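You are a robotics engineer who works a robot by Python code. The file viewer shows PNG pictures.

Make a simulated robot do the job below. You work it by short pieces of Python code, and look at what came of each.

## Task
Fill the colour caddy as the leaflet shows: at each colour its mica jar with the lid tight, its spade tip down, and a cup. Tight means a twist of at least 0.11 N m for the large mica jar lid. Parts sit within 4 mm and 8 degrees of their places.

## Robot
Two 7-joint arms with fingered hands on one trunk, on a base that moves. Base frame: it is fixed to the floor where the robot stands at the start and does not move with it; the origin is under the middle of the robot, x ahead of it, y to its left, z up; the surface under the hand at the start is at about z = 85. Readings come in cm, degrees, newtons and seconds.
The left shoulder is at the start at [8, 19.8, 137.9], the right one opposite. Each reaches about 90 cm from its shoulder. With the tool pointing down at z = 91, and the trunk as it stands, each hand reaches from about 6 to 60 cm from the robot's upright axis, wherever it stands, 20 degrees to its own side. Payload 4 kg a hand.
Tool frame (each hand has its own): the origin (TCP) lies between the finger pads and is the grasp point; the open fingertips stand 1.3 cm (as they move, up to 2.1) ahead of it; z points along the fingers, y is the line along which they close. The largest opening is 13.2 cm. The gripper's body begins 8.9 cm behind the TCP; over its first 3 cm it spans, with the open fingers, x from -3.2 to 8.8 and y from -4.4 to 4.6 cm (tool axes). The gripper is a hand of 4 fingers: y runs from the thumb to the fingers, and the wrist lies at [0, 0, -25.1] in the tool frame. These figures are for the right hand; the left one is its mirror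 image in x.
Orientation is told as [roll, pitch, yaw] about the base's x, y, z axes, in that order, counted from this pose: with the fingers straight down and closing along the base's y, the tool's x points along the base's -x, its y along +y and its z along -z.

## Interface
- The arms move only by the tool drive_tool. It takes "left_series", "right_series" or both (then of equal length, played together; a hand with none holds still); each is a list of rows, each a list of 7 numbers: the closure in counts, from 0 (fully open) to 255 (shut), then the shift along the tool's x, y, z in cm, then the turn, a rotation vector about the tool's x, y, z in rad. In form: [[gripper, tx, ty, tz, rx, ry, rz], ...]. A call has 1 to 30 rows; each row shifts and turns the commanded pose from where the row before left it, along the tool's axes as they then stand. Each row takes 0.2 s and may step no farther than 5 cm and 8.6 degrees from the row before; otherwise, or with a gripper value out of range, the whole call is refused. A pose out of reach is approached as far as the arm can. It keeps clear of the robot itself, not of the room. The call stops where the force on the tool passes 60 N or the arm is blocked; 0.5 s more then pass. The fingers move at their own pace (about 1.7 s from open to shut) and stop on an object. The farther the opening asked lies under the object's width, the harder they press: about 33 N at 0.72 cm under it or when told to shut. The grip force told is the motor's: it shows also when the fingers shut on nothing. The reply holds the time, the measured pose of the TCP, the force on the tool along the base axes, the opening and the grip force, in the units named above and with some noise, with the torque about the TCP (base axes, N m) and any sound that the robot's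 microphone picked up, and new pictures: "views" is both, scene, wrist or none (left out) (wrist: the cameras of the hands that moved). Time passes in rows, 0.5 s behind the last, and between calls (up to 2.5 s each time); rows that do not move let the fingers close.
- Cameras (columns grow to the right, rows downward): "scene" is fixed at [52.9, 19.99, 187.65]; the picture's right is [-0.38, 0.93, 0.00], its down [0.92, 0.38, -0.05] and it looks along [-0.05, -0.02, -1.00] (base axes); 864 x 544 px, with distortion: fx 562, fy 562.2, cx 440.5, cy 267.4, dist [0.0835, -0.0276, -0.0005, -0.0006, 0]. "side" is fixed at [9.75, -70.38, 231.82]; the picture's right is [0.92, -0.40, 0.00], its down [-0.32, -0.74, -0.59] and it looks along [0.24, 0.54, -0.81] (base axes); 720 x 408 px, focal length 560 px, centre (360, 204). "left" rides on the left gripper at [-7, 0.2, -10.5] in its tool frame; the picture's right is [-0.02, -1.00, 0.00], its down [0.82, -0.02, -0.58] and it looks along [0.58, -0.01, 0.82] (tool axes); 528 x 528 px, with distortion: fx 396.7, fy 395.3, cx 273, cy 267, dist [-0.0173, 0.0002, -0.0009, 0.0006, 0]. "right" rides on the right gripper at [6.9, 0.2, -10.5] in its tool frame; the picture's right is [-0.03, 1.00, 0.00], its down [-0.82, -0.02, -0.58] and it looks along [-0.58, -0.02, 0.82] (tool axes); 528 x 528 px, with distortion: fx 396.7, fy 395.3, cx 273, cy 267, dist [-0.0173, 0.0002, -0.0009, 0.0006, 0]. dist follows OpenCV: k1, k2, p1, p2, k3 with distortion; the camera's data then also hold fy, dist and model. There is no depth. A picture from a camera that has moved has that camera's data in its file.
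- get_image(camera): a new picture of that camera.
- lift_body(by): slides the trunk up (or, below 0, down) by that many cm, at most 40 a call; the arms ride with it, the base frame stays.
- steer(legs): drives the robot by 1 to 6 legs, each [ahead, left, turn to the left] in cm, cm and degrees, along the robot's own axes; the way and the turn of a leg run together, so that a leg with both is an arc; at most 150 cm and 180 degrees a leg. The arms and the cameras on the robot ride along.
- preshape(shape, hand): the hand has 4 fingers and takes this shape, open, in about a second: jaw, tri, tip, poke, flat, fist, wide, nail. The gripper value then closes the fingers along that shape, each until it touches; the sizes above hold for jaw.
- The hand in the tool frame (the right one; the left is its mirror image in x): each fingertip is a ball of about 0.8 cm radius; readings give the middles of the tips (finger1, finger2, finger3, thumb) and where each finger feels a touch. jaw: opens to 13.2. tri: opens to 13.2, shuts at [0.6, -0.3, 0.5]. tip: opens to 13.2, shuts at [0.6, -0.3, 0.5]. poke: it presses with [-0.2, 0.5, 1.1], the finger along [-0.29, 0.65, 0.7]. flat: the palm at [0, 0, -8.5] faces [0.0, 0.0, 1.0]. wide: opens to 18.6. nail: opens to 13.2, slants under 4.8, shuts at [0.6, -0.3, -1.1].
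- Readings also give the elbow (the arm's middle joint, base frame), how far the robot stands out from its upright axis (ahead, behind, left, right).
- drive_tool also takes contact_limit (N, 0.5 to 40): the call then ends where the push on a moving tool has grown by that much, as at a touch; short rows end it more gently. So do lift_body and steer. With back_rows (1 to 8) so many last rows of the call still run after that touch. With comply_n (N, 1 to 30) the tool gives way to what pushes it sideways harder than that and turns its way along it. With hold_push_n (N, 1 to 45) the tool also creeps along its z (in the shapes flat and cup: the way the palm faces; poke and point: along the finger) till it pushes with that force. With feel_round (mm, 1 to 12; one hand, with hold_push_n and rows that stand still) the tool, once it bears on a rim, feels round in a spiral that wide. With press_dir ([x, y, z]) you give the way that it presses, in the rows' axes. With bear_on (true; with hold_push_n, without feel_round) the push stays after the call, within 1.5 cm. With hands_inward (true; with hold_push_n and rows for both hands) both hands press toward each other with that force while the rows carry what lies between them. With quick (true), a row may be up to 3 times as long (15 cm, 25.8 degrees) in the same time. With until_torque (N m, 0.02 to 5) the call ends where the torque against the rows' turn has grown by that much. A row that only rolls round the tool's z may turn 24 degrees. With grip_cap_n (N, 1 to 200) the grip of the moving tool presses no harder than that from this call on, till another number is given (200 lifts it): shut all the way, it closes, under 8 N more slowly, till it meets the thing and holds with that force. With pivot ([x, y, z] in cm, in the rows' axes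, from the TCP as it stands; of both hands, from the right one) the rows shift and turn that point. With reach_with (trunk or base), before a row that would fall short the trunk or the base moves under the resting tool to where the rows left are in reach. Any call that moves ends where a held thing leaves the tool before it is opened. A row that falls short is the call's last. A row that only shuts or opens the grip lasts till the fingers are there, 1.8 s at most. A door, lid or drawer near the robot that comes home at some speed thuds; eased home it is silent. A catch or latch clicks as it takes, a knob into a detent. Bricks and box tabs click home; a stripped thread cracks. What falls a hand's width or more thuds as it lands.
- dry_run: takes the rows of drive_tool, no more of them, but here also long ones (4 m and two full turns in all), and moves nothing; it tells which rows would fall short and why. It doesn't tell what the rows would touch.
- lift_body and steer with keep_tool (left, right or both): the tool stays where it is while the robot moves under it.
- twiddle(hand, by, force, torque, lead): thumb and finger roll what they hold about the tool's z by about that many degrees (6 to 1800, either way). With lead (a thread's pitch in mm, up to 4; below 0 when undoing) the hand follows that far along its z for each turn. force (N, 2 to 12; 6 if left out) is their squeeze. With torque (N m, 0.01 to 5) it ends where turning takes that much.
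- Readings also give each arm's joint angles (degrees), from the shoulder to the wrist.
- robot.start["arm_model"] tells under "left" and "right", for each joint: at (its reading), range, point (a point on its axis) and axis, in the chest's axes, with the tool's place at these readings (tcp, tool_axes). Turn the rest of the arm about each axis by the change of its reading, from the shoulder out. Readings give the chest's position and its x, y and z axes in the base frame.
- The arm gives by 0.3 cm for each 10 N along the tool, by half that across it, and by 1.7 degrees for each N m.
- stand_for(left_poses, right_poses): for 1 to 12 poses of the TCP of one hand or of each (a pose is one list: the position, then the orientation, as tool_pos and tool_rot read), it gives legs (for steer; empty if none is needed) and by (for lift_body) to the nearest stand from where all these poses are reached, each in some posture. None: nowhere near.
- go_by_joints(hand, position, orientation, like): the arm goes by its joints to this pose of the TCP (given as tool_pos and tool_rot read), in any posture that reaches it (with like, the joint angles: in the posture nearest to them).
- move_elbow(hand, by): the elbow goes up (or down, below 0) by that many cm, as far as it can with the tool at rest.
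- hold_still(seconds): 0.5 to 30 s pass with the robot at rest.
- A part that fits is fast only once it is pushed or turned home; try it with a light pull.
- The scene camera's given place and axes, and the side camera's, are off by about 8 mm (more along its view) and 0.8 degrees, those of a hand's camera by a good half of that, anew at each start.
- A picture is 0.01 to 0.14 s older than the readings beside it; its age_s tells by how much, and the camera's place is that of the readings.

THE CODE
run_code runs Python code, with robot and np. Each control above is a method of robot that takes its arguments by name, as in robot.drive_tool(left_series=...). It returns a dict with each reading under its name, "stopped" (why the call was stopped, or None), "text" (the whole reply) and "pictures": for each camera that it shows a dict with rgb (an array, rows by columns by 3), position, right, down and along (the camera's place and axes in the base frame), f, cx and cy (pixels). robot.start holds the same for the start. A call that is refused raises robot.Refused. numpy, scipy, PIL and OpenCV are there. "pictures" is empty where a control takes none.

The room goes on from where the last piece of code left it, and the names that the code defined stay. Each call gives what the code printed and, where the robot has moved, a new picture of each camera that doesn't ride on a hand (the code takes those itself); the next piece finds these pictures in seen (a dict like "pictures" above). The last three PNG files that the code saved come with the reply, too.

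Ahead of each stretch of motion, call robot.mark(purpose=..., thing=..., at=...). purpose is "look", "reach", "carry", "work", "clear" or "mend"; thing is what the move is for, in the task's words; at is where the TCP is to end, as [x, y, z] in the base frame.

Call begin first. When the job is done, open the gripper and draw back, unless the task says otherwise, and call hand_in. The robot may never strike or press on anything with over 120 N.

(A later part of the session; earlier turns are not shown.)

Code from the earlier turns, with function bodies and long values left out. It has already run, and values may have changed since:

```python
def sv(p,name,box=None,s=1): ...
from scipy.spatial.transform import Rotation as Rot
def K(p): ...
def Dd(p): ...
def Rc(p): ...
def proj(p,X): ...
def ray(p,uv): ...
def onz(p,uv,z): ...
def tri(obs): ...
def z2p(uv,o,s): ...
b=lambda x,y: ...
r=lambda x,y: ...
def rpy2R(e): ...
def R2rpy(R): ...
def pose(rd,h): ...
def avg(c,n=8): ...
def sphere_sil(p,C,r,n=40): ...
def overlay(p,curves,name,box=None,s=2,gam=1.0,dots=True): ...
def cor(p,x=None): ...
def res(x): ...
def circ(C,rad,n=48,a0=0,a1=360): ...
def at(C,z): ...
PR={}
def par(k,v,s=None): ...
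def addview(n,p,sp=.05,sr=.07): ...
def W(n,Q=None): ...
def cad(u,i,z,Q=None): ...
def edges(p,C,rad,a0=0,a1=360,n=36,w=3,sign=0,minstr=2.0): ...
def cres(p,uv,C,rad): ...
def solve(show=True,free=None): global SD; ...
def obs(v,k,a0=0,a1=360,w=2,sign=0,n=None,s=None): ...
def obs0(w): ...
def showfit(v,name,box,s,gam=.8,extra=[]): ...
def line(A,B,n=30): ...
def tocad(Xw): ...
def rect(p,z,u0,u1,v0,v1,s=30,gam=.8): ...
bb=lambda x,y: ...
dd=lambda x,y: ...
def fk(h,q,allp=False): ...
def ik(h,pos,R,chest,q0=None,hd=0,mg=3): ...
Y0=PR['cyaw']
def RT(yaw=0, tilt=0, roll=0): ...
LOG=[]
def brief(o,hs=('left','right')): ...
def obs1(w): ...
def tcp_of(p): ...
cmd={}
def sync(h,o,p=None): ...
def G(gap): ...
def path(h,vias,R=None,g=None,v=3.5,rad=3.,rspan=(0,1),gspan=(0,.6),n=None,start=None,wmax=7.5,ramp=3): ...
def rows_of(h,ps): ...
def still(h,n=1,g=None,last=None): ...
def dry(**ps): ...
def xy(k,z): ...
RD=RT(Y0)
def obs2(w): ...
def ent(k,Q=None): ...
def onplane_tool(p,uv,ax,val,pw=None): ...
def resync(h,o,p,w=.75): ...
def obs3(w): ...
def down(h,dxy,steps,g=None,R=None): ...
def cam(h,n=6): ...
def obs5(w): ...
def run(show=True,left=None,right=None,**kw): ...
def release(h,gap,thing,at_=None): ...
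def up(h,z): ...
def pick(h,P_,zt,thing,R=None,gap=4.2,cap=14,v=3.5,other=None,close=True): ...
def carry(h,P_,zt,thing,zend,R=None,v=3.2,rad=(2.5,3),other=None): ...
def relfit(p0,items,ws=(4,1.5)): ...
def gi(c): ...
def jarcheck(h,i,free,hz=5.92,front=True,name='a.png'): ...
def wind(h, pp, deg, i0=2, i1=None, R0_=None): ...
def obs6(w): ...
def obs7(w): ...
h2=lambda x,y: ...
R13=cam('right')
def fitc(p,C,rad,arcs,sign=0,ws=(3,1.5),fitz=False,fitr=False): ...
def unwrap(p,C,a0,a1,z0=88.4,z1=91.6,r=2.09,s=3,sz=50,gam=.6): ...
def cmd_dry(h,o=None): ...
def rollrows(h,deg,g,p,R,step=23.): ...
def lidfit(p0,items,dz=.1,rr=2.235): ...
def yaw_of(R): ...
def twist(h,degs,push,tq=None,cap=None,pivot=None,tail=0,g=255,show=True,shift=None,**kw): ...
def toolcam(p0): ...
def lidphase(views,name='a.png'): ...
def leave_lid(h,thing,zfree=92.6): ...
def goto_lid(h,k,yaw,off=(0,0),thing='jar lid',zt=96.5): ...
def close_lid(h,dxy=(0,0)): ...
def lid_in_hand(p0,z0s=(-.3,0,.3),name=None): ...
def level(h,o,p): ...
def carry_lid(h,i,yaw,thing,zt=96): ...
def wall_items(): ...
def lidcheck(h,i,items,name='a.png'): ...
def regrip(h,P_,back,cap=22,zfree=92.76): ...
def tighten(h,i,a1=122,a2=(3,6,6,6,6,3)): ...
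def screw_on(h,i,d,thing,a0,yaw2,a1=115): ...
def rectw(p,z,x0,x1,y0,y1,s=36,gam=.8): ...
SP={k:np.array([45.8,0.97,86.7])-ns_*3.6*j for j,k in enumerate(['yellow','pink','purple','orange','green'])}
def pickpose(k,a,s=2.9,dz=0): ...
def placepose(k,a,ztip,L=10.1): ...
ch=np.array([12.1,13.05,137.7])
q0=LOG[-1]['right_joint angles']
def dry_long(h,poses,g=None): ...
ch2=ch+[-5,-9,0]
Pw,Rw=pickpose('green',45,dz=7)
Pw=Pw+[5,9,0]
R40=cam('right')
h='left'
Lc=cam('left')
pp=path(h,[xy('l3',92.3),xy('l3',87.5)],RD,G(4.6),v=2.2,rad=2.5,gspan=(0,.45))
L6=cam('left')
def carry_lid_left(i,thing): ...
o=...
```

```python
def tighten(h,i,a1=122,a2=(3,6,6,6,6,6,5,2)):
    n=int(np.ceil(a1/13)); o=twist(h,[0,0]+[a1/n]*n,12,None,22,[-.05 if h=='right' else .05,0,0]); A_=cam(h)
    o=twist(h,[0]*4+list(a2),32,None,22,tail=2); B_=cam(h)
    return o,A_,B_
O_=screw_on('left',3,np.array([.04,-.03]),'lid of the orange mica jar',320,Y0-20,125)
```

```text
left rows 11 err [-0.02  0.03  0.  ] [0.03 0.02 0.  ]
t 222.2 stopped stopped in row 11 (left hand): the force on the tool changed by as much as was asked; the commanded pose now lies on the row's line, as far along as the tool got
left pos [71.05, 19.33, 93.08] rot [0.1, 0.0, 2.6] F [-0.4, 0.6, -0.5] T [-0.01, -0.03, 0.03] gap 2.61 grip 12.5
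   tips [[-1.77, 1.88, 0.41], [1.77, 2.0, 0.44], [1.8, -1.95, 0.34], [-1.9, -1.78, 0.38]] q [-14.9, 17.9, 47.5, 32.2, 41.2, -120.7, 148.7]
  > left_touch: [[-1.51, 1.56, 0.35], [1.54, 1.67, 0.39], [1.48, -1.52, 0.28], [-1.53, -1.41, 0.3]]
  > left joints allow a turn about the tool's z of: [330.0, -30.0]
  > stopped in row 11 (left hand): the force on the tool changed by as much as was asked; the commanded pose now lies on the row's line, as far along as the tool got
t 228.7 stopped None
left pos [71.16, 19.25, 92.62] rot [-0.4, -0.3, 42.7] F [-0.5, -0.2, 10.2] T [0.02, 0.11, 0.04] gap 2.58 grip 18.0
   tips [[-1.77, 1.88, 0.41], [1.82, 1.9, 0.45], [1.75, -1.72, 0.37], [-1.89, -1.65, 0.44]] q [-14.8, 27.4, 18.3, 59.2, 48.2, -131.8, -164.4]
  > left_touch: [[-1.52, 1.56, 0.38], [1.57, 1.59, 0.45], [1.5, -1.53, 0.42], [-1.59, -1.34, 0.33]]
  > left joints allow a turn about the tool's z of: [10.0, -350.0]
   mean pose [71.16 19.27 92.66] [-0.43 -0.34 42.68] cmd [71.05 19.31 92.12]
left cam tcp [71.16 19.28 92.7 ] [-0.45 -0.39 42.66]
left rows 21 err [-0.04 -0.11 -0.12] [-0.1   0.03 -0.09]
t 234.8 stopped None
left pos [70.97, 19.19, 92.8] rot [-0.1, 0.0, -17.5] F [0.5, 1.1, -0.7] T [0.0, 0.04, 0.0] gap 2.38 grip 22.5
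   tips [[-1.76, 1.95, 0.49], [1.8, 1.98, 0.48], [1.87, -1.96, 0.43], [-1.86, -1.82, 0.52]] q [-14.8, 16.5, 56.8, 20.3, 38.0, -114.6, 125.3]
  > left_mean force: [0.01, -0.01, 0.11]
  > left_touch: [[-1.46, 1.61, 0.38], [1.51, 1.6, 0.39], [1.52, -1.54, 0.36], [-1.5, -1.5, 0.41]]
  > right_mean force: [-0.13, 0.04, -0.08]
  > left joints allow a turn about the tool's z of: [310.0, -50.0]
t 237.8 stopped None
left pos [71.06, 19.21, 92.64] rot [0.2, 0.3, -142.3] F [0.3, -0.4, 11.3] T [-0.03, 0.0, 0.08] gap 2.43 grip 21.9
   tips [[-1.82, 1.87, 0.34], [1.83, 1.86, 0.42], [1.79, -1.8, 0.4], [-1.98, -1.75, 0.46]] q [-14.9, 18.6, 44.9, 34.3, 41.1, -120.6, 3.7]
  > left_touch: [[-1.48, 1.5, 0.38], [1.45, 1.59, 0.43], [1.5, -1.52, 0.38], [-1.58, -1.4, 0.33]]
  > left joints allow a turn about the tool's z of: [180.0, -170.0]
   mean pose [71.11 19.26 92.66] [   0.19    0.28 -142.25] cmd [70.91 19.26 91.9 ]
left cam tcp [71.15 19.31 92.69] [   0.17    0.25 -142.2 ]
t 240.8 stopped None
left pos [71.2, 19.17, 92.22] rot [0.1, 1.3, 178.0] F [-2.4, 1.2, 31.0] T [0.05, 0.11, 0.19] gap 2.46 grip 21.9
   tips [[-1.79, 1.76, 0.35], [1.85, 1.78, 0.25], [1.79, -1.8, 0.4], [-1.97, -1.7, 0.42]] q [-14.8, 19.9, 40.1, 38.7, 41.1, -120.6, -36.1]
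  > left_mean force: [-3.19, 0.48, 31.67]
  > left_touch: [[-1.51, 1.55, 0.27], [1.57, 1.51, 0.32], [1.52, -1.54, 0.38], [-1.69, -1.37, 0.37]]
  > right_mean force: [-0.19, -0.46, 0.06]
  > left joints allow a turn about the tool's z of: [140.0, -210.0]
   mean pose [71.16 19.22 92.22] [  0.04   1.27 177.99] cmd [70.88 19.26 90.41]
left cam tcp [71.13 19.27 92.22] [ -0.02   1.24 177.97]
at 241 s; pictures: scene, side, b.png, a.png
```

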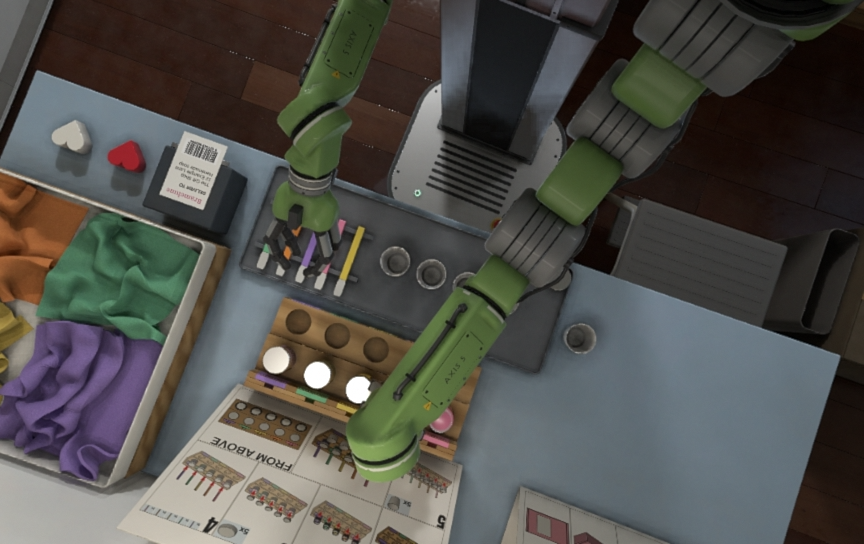

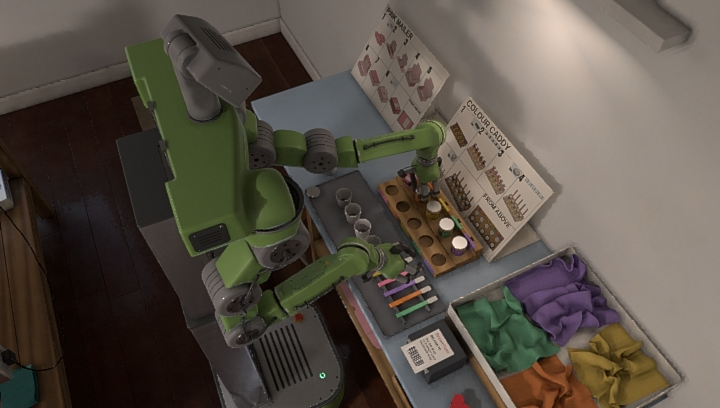

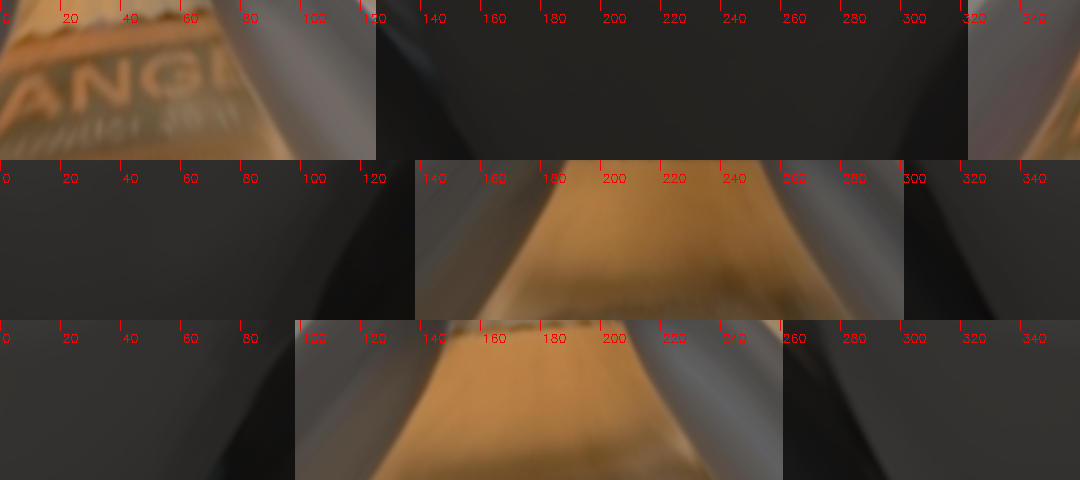

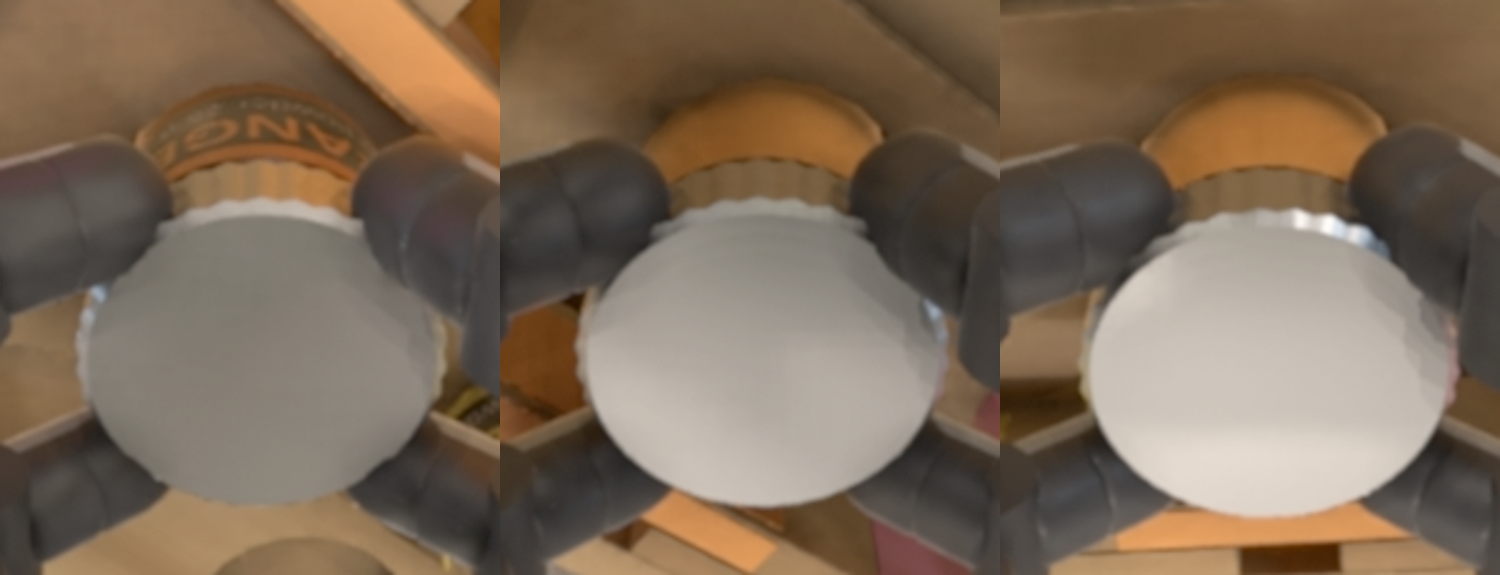

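```python
q=W(R13); foot=onz(q,[(273,306)],85.5)[0]; d=ray(q,[(273,322)])[0]; s=(foot[0]-q['position'][0])/d[0]; print('rim foot',foot,'top',q['position']+s*d)
overlay(q,[],'b.png',(200,280,350,340),8,.6)
h='left'; o=leave_lid(h,'lid of the orange mica jar')
robot.mark(purpose='reach',thing='lid for the pink mica jar',at=list(xy('l4',87.6)))
pp=path(h,[up(h,96),[43.5,36.3,93.3],xy('l4',91)],g=G(4.4),n=25,rad=[2.5,2],ramp=2)
deg=-((Y0-yaw_of(cmd[h][1]))%360); print(deg); pp=wind(h,pp,deg,2,25); R=pp[-1][2]
pp+=[(G(4.4),xy('l4',z),R) for z in(89.8,88.7,88.1)]
print(np.abs(rows_of(h,pp)).max(0))
txt=robot.dry_run(left_series=rows_of(h,pp))['text']; print(txt)
if 'every row' in txt:
    o=run(left=pp)
    L8=cam('left'); overlay(W(L8),[circ(*ent('l4'))],'a.png',s=2,gam=.7)
```

```text
rim foot [40.04  8.85 85.5 ] top [40.04  8.84 86.41]
-184.99999999999997
[170.     1.58   1.58   1.54   0.     0.     0.15]
left hand would fall short: row 22 (row 22: the arm would meet the robot's body; short by 0.5 cm and 3.0 degrees; another posture of the arm reaches the last pose; with reach_with the robot looks for a place from which the rows are in reach)
left fingertips at the last pose, as now bent (base frame): [[42.6, 39.9, 87.6], [39.0, 39.8, 87.6], [39.3, 33.5, 87.6], [43.0, 33.6, 87.6]]
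at 243 s; pictures: scene, side, b.png
```

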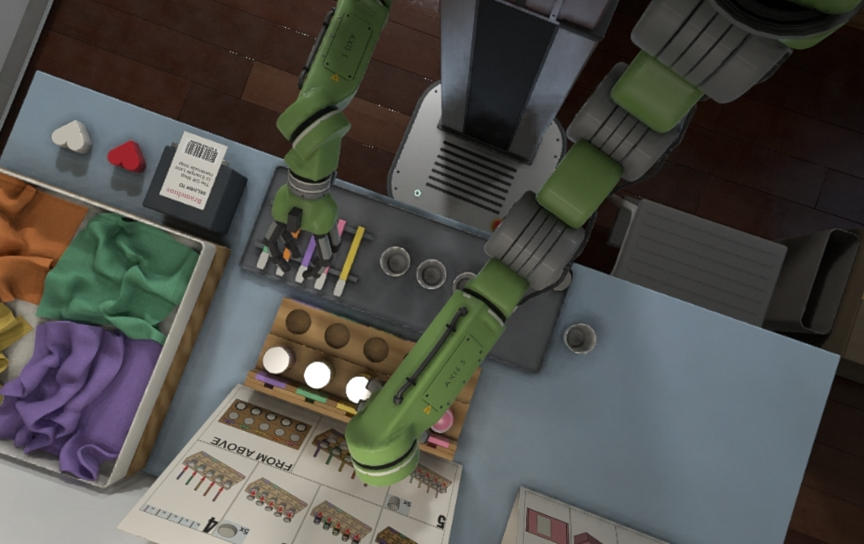

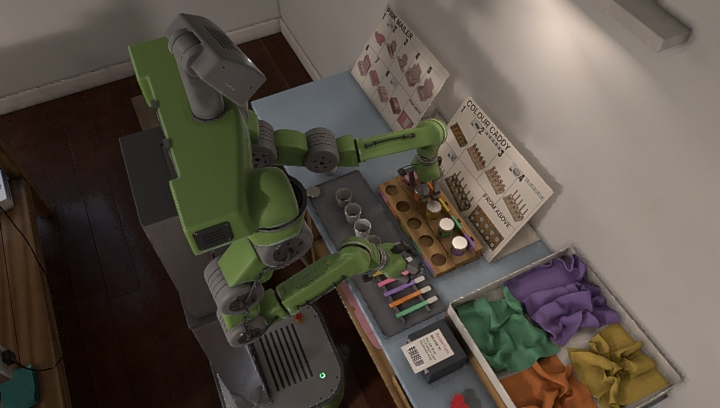

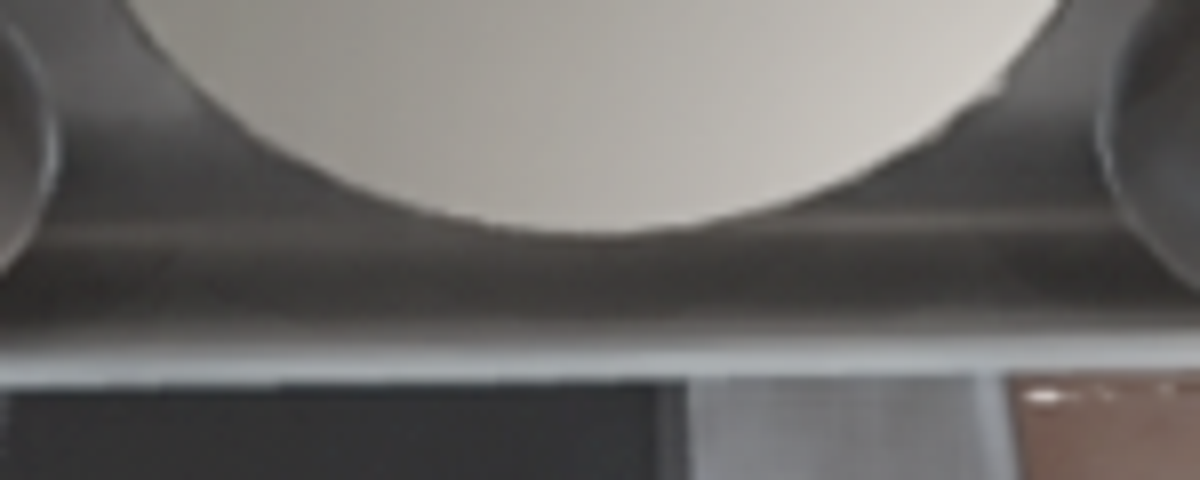

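```python
h='left'; robot.mark(purpose='reach',thing='lid for the pink mica jar',at=list(xy('l4',87.7)))
Pw=xy('l4',93.0)+[5,9,0]
pp=path(h,[up(h,96),Pw],g=G(4.4),n=25,rad=2.5,ramp=2); pp=wind(h,pp,deg,2,25)
txt=robot.dry_run(left_series=rows_of(h,pp))['text']; print(txt)
if 'every row' in txt:
    o=run(left=pp)
    o=robot.steer(legs=[[-5,-9,0]]); LOG.append(o); brief(o); print(o['robot x, y, heading'],o['chest position'],o['chest axes'])
    L8=cam('left'); R41=cam('right')
    overlay(W(L8),[circ(*ent(k)) for k in('l4','c3','c4')],'a.png',s=1.5,gam=.7); sv(R41,'b.png',s=1.5)
```

```text
every row is in reach
left fingertips at the last pose, as now bent (base frame): [[47.6, 48.9, 92.5], [44.0, 48.8, 92.5], [44.3, 42.5, 92.5], [48.0, 42.6, 92.5]]
left rows 25 err [-0.01 -0.05 -0.09] [-0.16 -0.16  0.46]
t 247.1 stopped stopped in row 20 (left hand): the arm was blocked (arm near the robot's body); the commanded pose is now the measured one
left pos [53.37, 37.61, 93.75] rot [0.0, -0.2, -54.2] F [0.0, 0.0, -0.4] T [0.0, 0.03, -0.01] gap 4.53 grip 0.1
   tips [[-1.79, 2.99, 0.5], [1.84, 2.97, 0.5], [1.83, -3.01, 0.59], [-1.89, -3.02, 0.46]] q [8.7, -38.9, 81.2, 64.1, 50.5, -134.9, 77.4]
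  > left joints allow a turn about the tool's z of: [270.0, 0.0]
  > stops so far: 1
  > stopped in row 20 (left hand): the arm was blocked (arm near the robot's body); the commanded pose is now the measured one
t 249.8 stopped None
left pos [48.46, 28.62, 93.93] rot [0.3, -0.2, -54.0] F [-1.0, -0.1, -0.4] T [0.01, 0.0, 0.01] gap 4.53 grip 0.1
   tips [[-1.79, 2.99, 0.5], [1.84, 2.97, 0.5], [1.83, -3.01, 0.59], [-1.89, -3.02, 0.46]] q [8.7, -35.3, 74.7, 70.0, 54.6, -140.5, 81.5]
right pos [50.46, -13.47, 95.07] rot [0.0, -45.5, 2.8] F [0.1, -0.9, -0.3] T [0.02, -0.03, -0.01] gap 2.02 grip 0.0
   tips [[1.8, 1.78, 0.6], [-1.78, 1.82, 0.57], [-1.78, -1.76, 0.5], [1.87, -1.77, 0.46]] q [-5.3, -49.9, 37.5, 116.9, 158.6, 69.6, 73.7]
  > stops so far: 1
[7.07, 4.22, 0.0] [6.96, 3.71, 136.68] [[1.0, 0.0013, 0.0003], [-0.0013, 1.0, 0.0017], [-0.0003, -0.0017, 1.0]]
left cam tcp [48.43 28.7  93.96] [  0.12  -0.22 -54.23]
right cam tcp [ 50.37 -13.43  95.13] [ -0.03 -45.34   2.82]
at 250 s; pictures: scene, side, a.png, b.png
```

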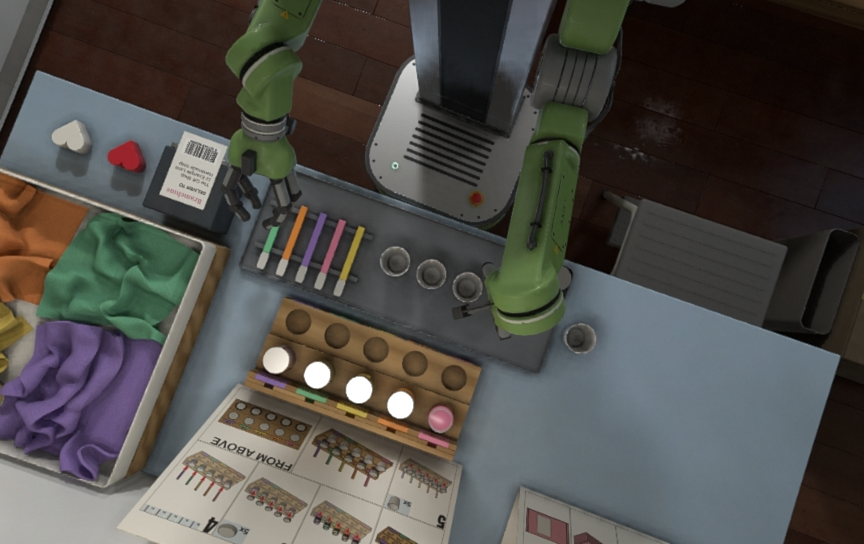

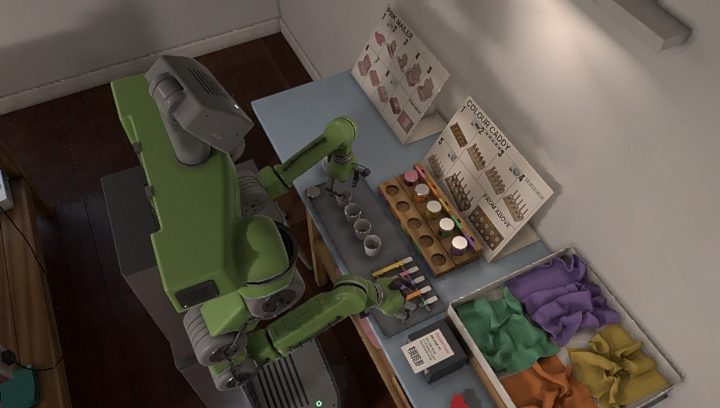

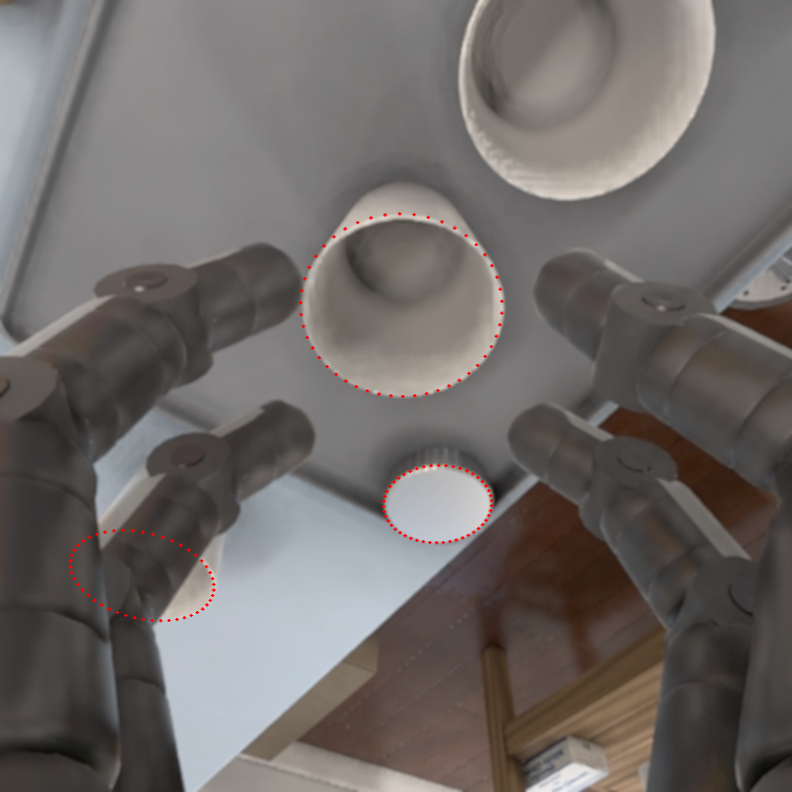

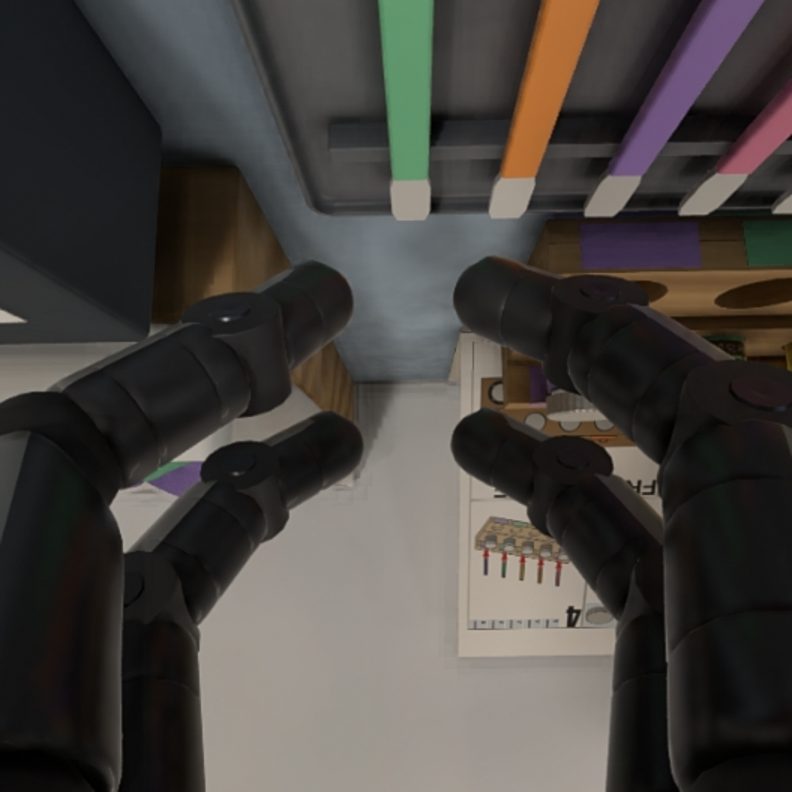

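```python
def fullsync(h,o,p):
    cmd[h]=(cmd[h][0],Rot.from_matrix([pose(o,h)[1],tcp_of(p)[1]]).mean().as_matrix()); c=cmd_dry(h,o); m=(pose(o,h)[0]+tcp_of(p)[0])/2
    cmd[h]=(c,cmd[h][1]); print(h,'cmd',c,'measured',m)
fullsync('left',o,L8); fullsync('right',o,R41)
q=W(R41); pb=onz(q,[r(160,130)],85.2)[0]; d=ray(q,[r(148,340)])[0]; print('printer far corner',pb,'top',q['position']+d*(pb[0]-q['position'][0])/d[0])
h='left'
pp=path(h,[xy('l4',93.0),xy('l4',88.2)],RD,G(4.4),v=2.0,rad=2,rspan=(0,.7))
txt=robot.dry_run(left_series=rows_of(h,pp))['text']; print(len(pp),txt)
if 'every row' in txt:
    o=run(left=pp)
    if not o['stopped'] and 'out of reach' not in o['text']:
        o=run(left=down(h,[0,0],[.15,.12,.1,.1,.1,.1,.1]),contact_limit=2)
    L9=cam('left'); overlay(W(L9),[circ(*ent('l4'))],'a.png',s=2,gam=.7)
```

```text
left cmd [48.56 28.79 93.84] measured [48.44 28.66 93.95]
right cmd [ 50.44 -13.28  95.22] measured [ 50.41 -13.45  95.1 ]
printer far corner [ 56.25 -21.3   85.2 ] top [ 56.25 -21.25  92.44]
13 every row is in reach
left fingertips at the last pose, as now bent (base frame): [[42.6, 39.8, 87.7], [39.0, 39.6, 87.7], [39.2, 33.6, 87.7], [42.9, 33.8, 87.7]]
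left rows 13 err [ 0.13  0.1  -0.01] [-0.28 -0.29  0.02]
t 251.5 stopped stopped in row 7 (right hand): the arm was blocked; the commanded pose is now the measured one
left pos [44.5, 33.15, 93.36] rot [-0.1, -0.5, -22.0] F [0.0, 1.4, 0.5] T [0.01, 0.01, 0.01] gap 4.53 grip 0.0
   tips [[-1.79, 2.99, 0.5], [1.84, 2.97, 0.5], [1.83, -3.01, 0.59], [-1.89, -3.02, 0.46]] q [17.9, -43.4, 76.7, 75.7, 53.9, -139.4, 103.6]
  > left joints allow a turn about the tool's z of: [290.0, 0.0]
  > the left upper arm leant on something, up to 20 N
  > stops so far: 2
  > stopped in row 7 (right hand): the arm was blocked; the commanded pose is now the measured one
left cam tcp [44.58 33.24 93.39] [ -0.07  -0.47 -22.12]
at 252 s; pictures: scene, side, a.png
```

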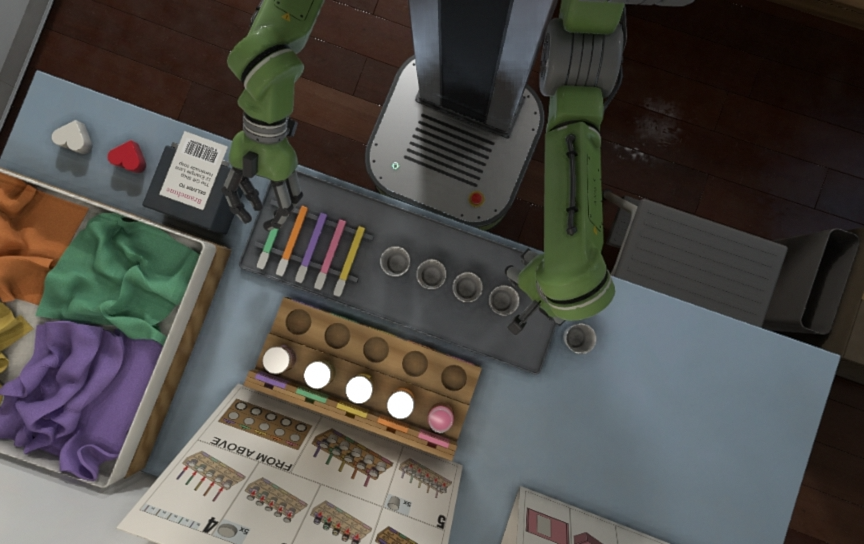

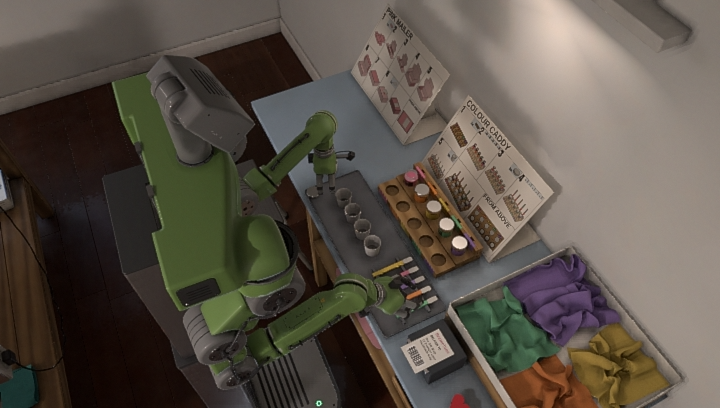

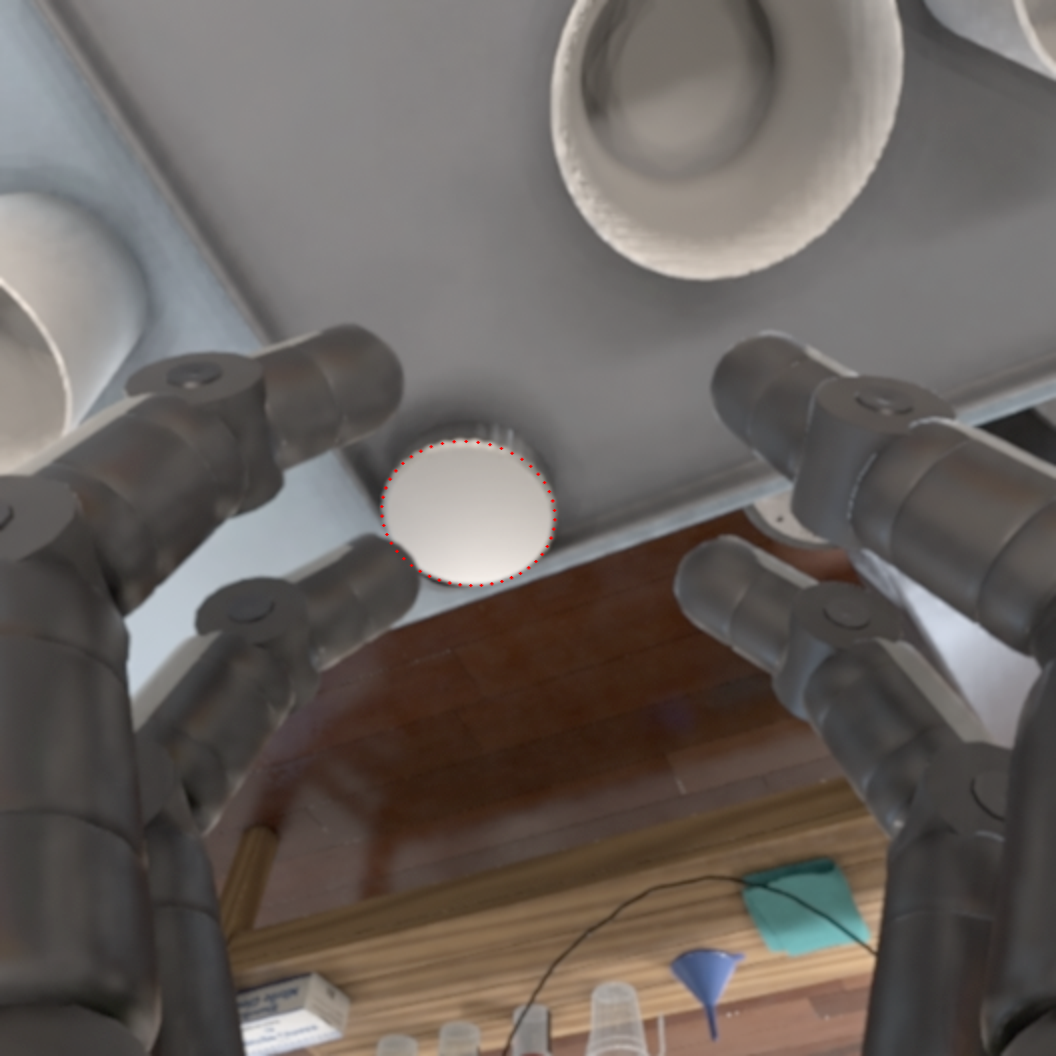

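```python
print(LOG[-1]['text']); print('----'); print(LOG[-2]['text'][-900:]); print('----'); print(LOG[-3]['text'])
for o_ in LOG[-3:]:
    for h in('left','right'):
        T,A,pts,axs=fk(h,o_[h+'_joint angles'],True); print(h,o_[h+'_joint angles'],pts[2].round(1),pts[3].round(1))
sv(avg('side',6),'a.png',(80,40,380,408),3.3); sv(avg('scene',6),'b.png',(330,0,720,260),3.3)
```

```text
t: 251.5
left_tool_pos: [44.5, 33.15, 93.36]
left_tool_rot: [-0.1, -0.5, -22.0]
left_contact_force: [0.0, 1.4, 0.5]
left_ft_torque: [0.01, 0.01, 0.01]
left_finger_gap: 4.53
left_finger_force: 0.0
left_shape: jaw
left_fingertips: [[-1.79, 2.99, 0.5], [1.84, 2.97, 0.5], [1.83, -3.01, 0.59], [-1.89, -3.02, 0.46]]
left_joint angles: [17.9, -43.4, 76.7, 75.7, 53.9, -139.4, 103.6]
left_elbow: [15.73, 23.68, 112.04]
right_tool_pos: [50.45, -13.19, 95.16]
right_tool_rot: [-0.1, -45.4, 2.9]
right_contact_force: [0.3, 0.0, 0.1]
right_ft_torque: [0.0, -0.02, 0.0]
right_finger_gap: 2.02
right_finger_force: 0.1
right_shape: jaw
right_fingertips: [[1.8, 1.78, 0.6], [-1.78, 1.82, 0.57], [-1.78, -1.76, 0.5], [1.87, -1.77, 0.46]]
right_joint angles: [-5.4, -51.0, 39.3, 116.4, 158.5, 69.9, 73.6]
right_elbow: [1.91, -16.87, 108.65]
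left joints allow a turn about the tool's z of: [290.0, 0.0]
the left upper arm leant on something, up to 20 N
trunk travel left (down, up): [-77.3, 6.7]
robot x, y, heading: [7.1, 4.25, 0.0]
stands out: [46.6, 27.5, 36.2, 27.5]
chest position: [7.12, 4.04, 136.35]
chest axes: [[1.0, 0.0014, -0.0007], [-0.0014, 1.0, -0.0001], [0.0007, 0.0001, 1.0]]
stops so far: 2
stopped in row 7 (right hand): the arm was blocked; the commanded pose is now the measured one
----
er_force: 0.1
left_shape: jaw
left_fingertips: [[-1.79, 2.99, 0.5], [1.84, 2.97, 0.5], [1.83, -3.01, 0.59], [-1.89, -3.02, 0.46]]
left_joint angles: [8.7, -35.3, 74.7, 70.0, 54.6, -140.5, 81.5]
left_elbow: [18.61, 24.33, 112.39]
right_tool_pos: [50.46, -13.47, 95.07]
right_tool_rot: [0.0, -45.5, 2.8]
right_contact_force: [0.1, -0.9, -0.3]
right_ft_torque: [0.02, -0.03, -0.01]
right_finger_gap: 2.02
right_finger_force: 0.0
right_shape: jaw
right_fingertips: [[1.8, 1.78, 0.6], [-1.78, 1.82, 0.57], [-1.78, -1.76, 0.5], [1.87, -1.77, 0.46]]
right_joint angles: [-5.3, -49.9, 37.5, 116.9, 158.6, 69.6, 73.7]
right_elbow: [2.21, -16.9, 108.87]
trunk travel left (down, up): [-77.6, 6.4]
robot x, y, heading: [7.07, 4.22, 0.0]
stands out: [48.3, 27.5, 30.7, 27.5]
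chest position: [6.96, 3.71, 136.68]
chest axes: [[1.0, 0.0013, 0.0003], [-0.0013, 1.0, 0.0017], [-0.0003, -0.0017, 1.0]]
stops so far: 1
----
t: 247.1
left_tool_pos: [53.37, 37.61, 93.75]
left_tool_rot: [0.0, -0.2, -54.2]
left_contact_force: [0.0, 0.0, -0.4]
left_ft_torque: [0.0, 0.03, -0.01]
left_finger_gap: 4.53
left_finger_force: 0.1
left_shape: jaw
left_fingertips: [[-1.79, 2.99, 0.5], [1.84, 2.97, 0.5], [1.83, -3.01, 0.59], [-1.89, -3.02, 0.46]]
left_joint angles: [8.7, -38.9, 81.2, 64.1, 50.5, -134.9, 77.4]
left_elbow: [23.23, 33.34, 114.04]
right_tool_pos: [55.46, -4.28, 95.09]
right_tool_rot: [-0.1, -45.3, 2.9]
right_contact_force: [-0.1, 0.7, 0.5]
right_ft_torque: [-0.01, -0.02, -0.02]
right_finger_gap: 2.02
right_finger_force: 0.1
right_shape: jaw
right_fingertips: [[1.8, 1.78, 0.6], [-1.78, 1.82, 0.57], [-1.78, -1.76, 0.5], [1.87, -1.77, 0.46]]
right_joint angles: [-5.4, -47.1, 33.2, 119.2, 158.3, 70.4, 73.5]
right_elbow: [7.06, -8.28, 108.35]
left joints allow a turn about the tool's z of: [270.0, 0.0]
trunk travel left (down, up): [-77.9, 6.1]
robot x, y, heading: [12.03, 12.74, 0.2]
stands out: [48.4, 27.5, 30.9, 27.5]
chest position: [12.03, 13.02, 136.93]
chest axes: [[1.0, 0.0013, -0.0011], [-0.0013, 1.0, 0.0001], [0.0011, -0.0001, 1.0]]
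stops so far: 1
stopped in row 20 (left hand): the arm was blocked (arm near the robot's body); the commanded pose is now the measured one
left [8.7, -38.9, 81.2, 64.1, 50.5, -134.9, 77.4] [ -2.6  18.1 -13.1] [ 11.2  20.2 -23. ]
right [-5.4, -47.1, 33.2, 119.2, 158.3, 70.4, 73.5] [ -4.4 -21.  -11.4] [ -4.9 -21.  -28.6]
left [8.7, -35.3, 74.7, 70.0, 54.6, -140.5, 81.5] [ -1.7  18.2 -13.7] [ 11.6  20.3 -24.4]
right [-5.3, -49.9, 37.5, 116.9, 158.6, 69.6, 73.7] [ -5.  -21.  -10.8] [ -5. -21. -28.]
left [17.9, -43.4, 76.7, 75.7, 53.9, -139.4, 103.6] [ -3.1  16.1 -12.2] [  8.5  19.9 -24.2]
right [-5.4, -51.0, 39.3, 116.4, 158.5, 69.9, 73.6] [ -5.2 -21.1 -10.6] [ -5.  -21.  -27.7]
at 252 s; pictures: a.png, b.png
```

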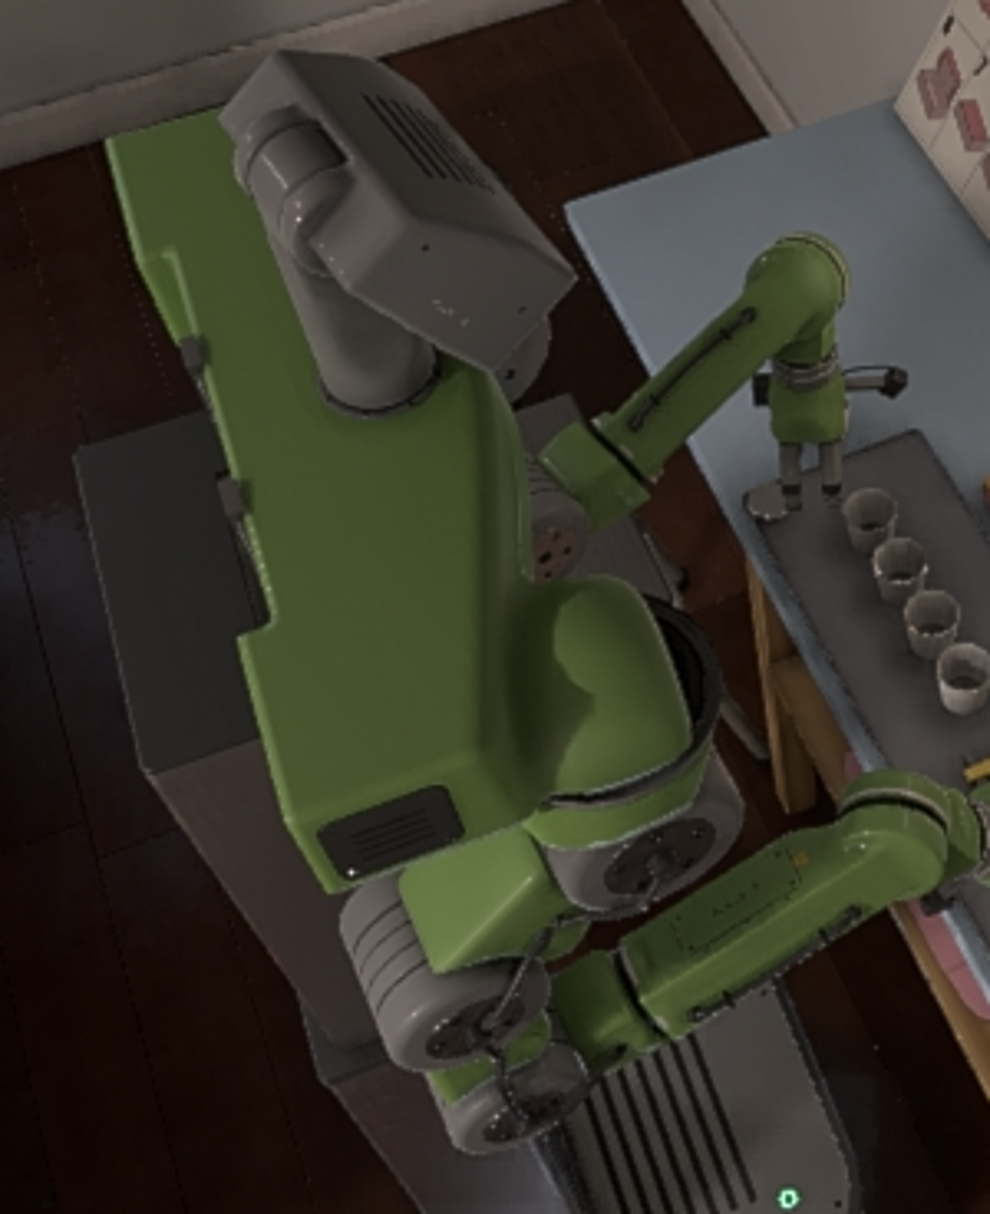

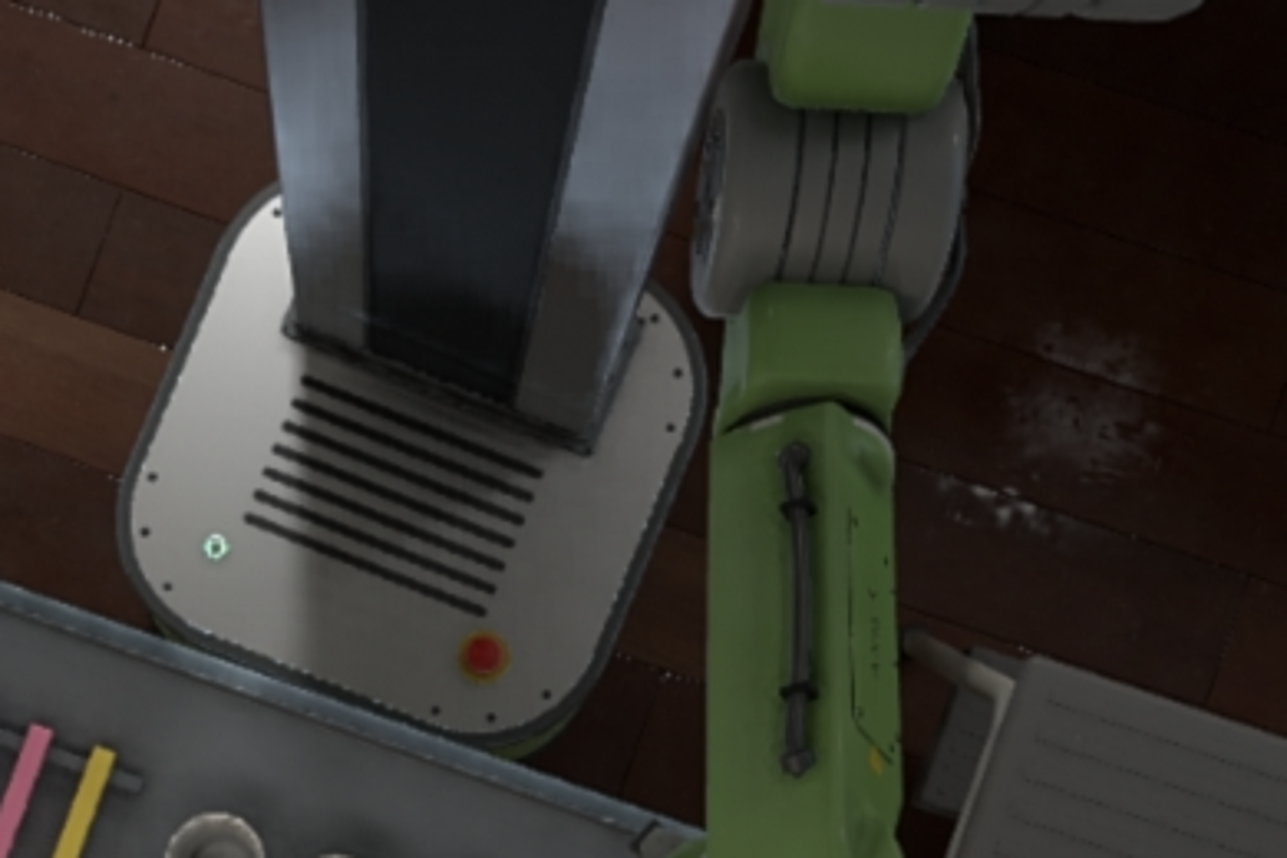

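```python
print(LOG[-1]['text'])
p=gi('scene'); sv(p['rgb'],'scene.png') if False else None
from PIL import Image
Image.fromarray(p['rgb']).save('scene.png')
p2=gi('side'); Image.fromarray(p2['rgb']).resize((1440,816)).save('side.png')
p3=gi('left'); Image.fromarray(p3['rgb']).resize((1056,1056)).save('left.png')
```

```text
t: 251.5
left_tool_pos: [44.5, 33.15, 93.36]
left_tool_rot: [-0.1, -0.5, -22.0]
left_contact_force: [0.0, 1.4, 0.5]
left_ft_torque: [0.01, 0.01, 0.01]
left_finger_gap: 4.53
left_finger_force: 0.0
left_shape: jaw
left_fingertips: [[-1.79, 2.99, 0.5], [1.84, 2.97, 0.5], [1.83, -3.01, 0.59], [-1.89, -3.02, 0.46]]
left_joint angles: [17.9, -43.4, 76.7, 75.7, 53.9, -139.4, 103.6]
left_elbow: [15.73, 23.68, 112.04]
right_tool_pos: [50.45, -13.19, 95.16]
right_tool_rot: [-0.1, -45.4, 2.9]
right_contact_force: [0.3, 0.0, 0.1]
right_ft_torque: [0.0, -0.02, 0.0]
right_finger_gap: 2.02
right_finger_force: 0.1
right_shape: jaw
right_fingertips: [[1.8, 1.78, 0.6], [-1.78, 1.82, 0.57], [-1.78, -1.76, 0.5], [1.87, -1.77, 0.46]]
right_joint angles: [-5.4, -51.0, 39.3, 116.4, 158.5, 69.9, 73.6]
right_elbow: [1.91, -16.87, 108.65]
left joints allow a turn about the tool's z of: [290.0, 0.0]
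the left upper arm leant on something, up to 20 N
trunk travel left (down, up): [-77.3, 6.7]
robot x, y, heading: [7.1, 4.25, 0.0]
stands out: [46.6, 27.5, 36.2, 27.5]
chest position: [7.12, 4.04, 136.35]
chest axes: [[1.0, 0.0014, -0.0007], [-0.0014, 1.0, -0.0001], [0.0007, 0.0001, 1.0]]
stops so far: 2
stopped in row 7 (right hand): the arm was blocked; the commanded pose is now the measured one
at 252 s; pictures: scene.png, side.png, left.png
```

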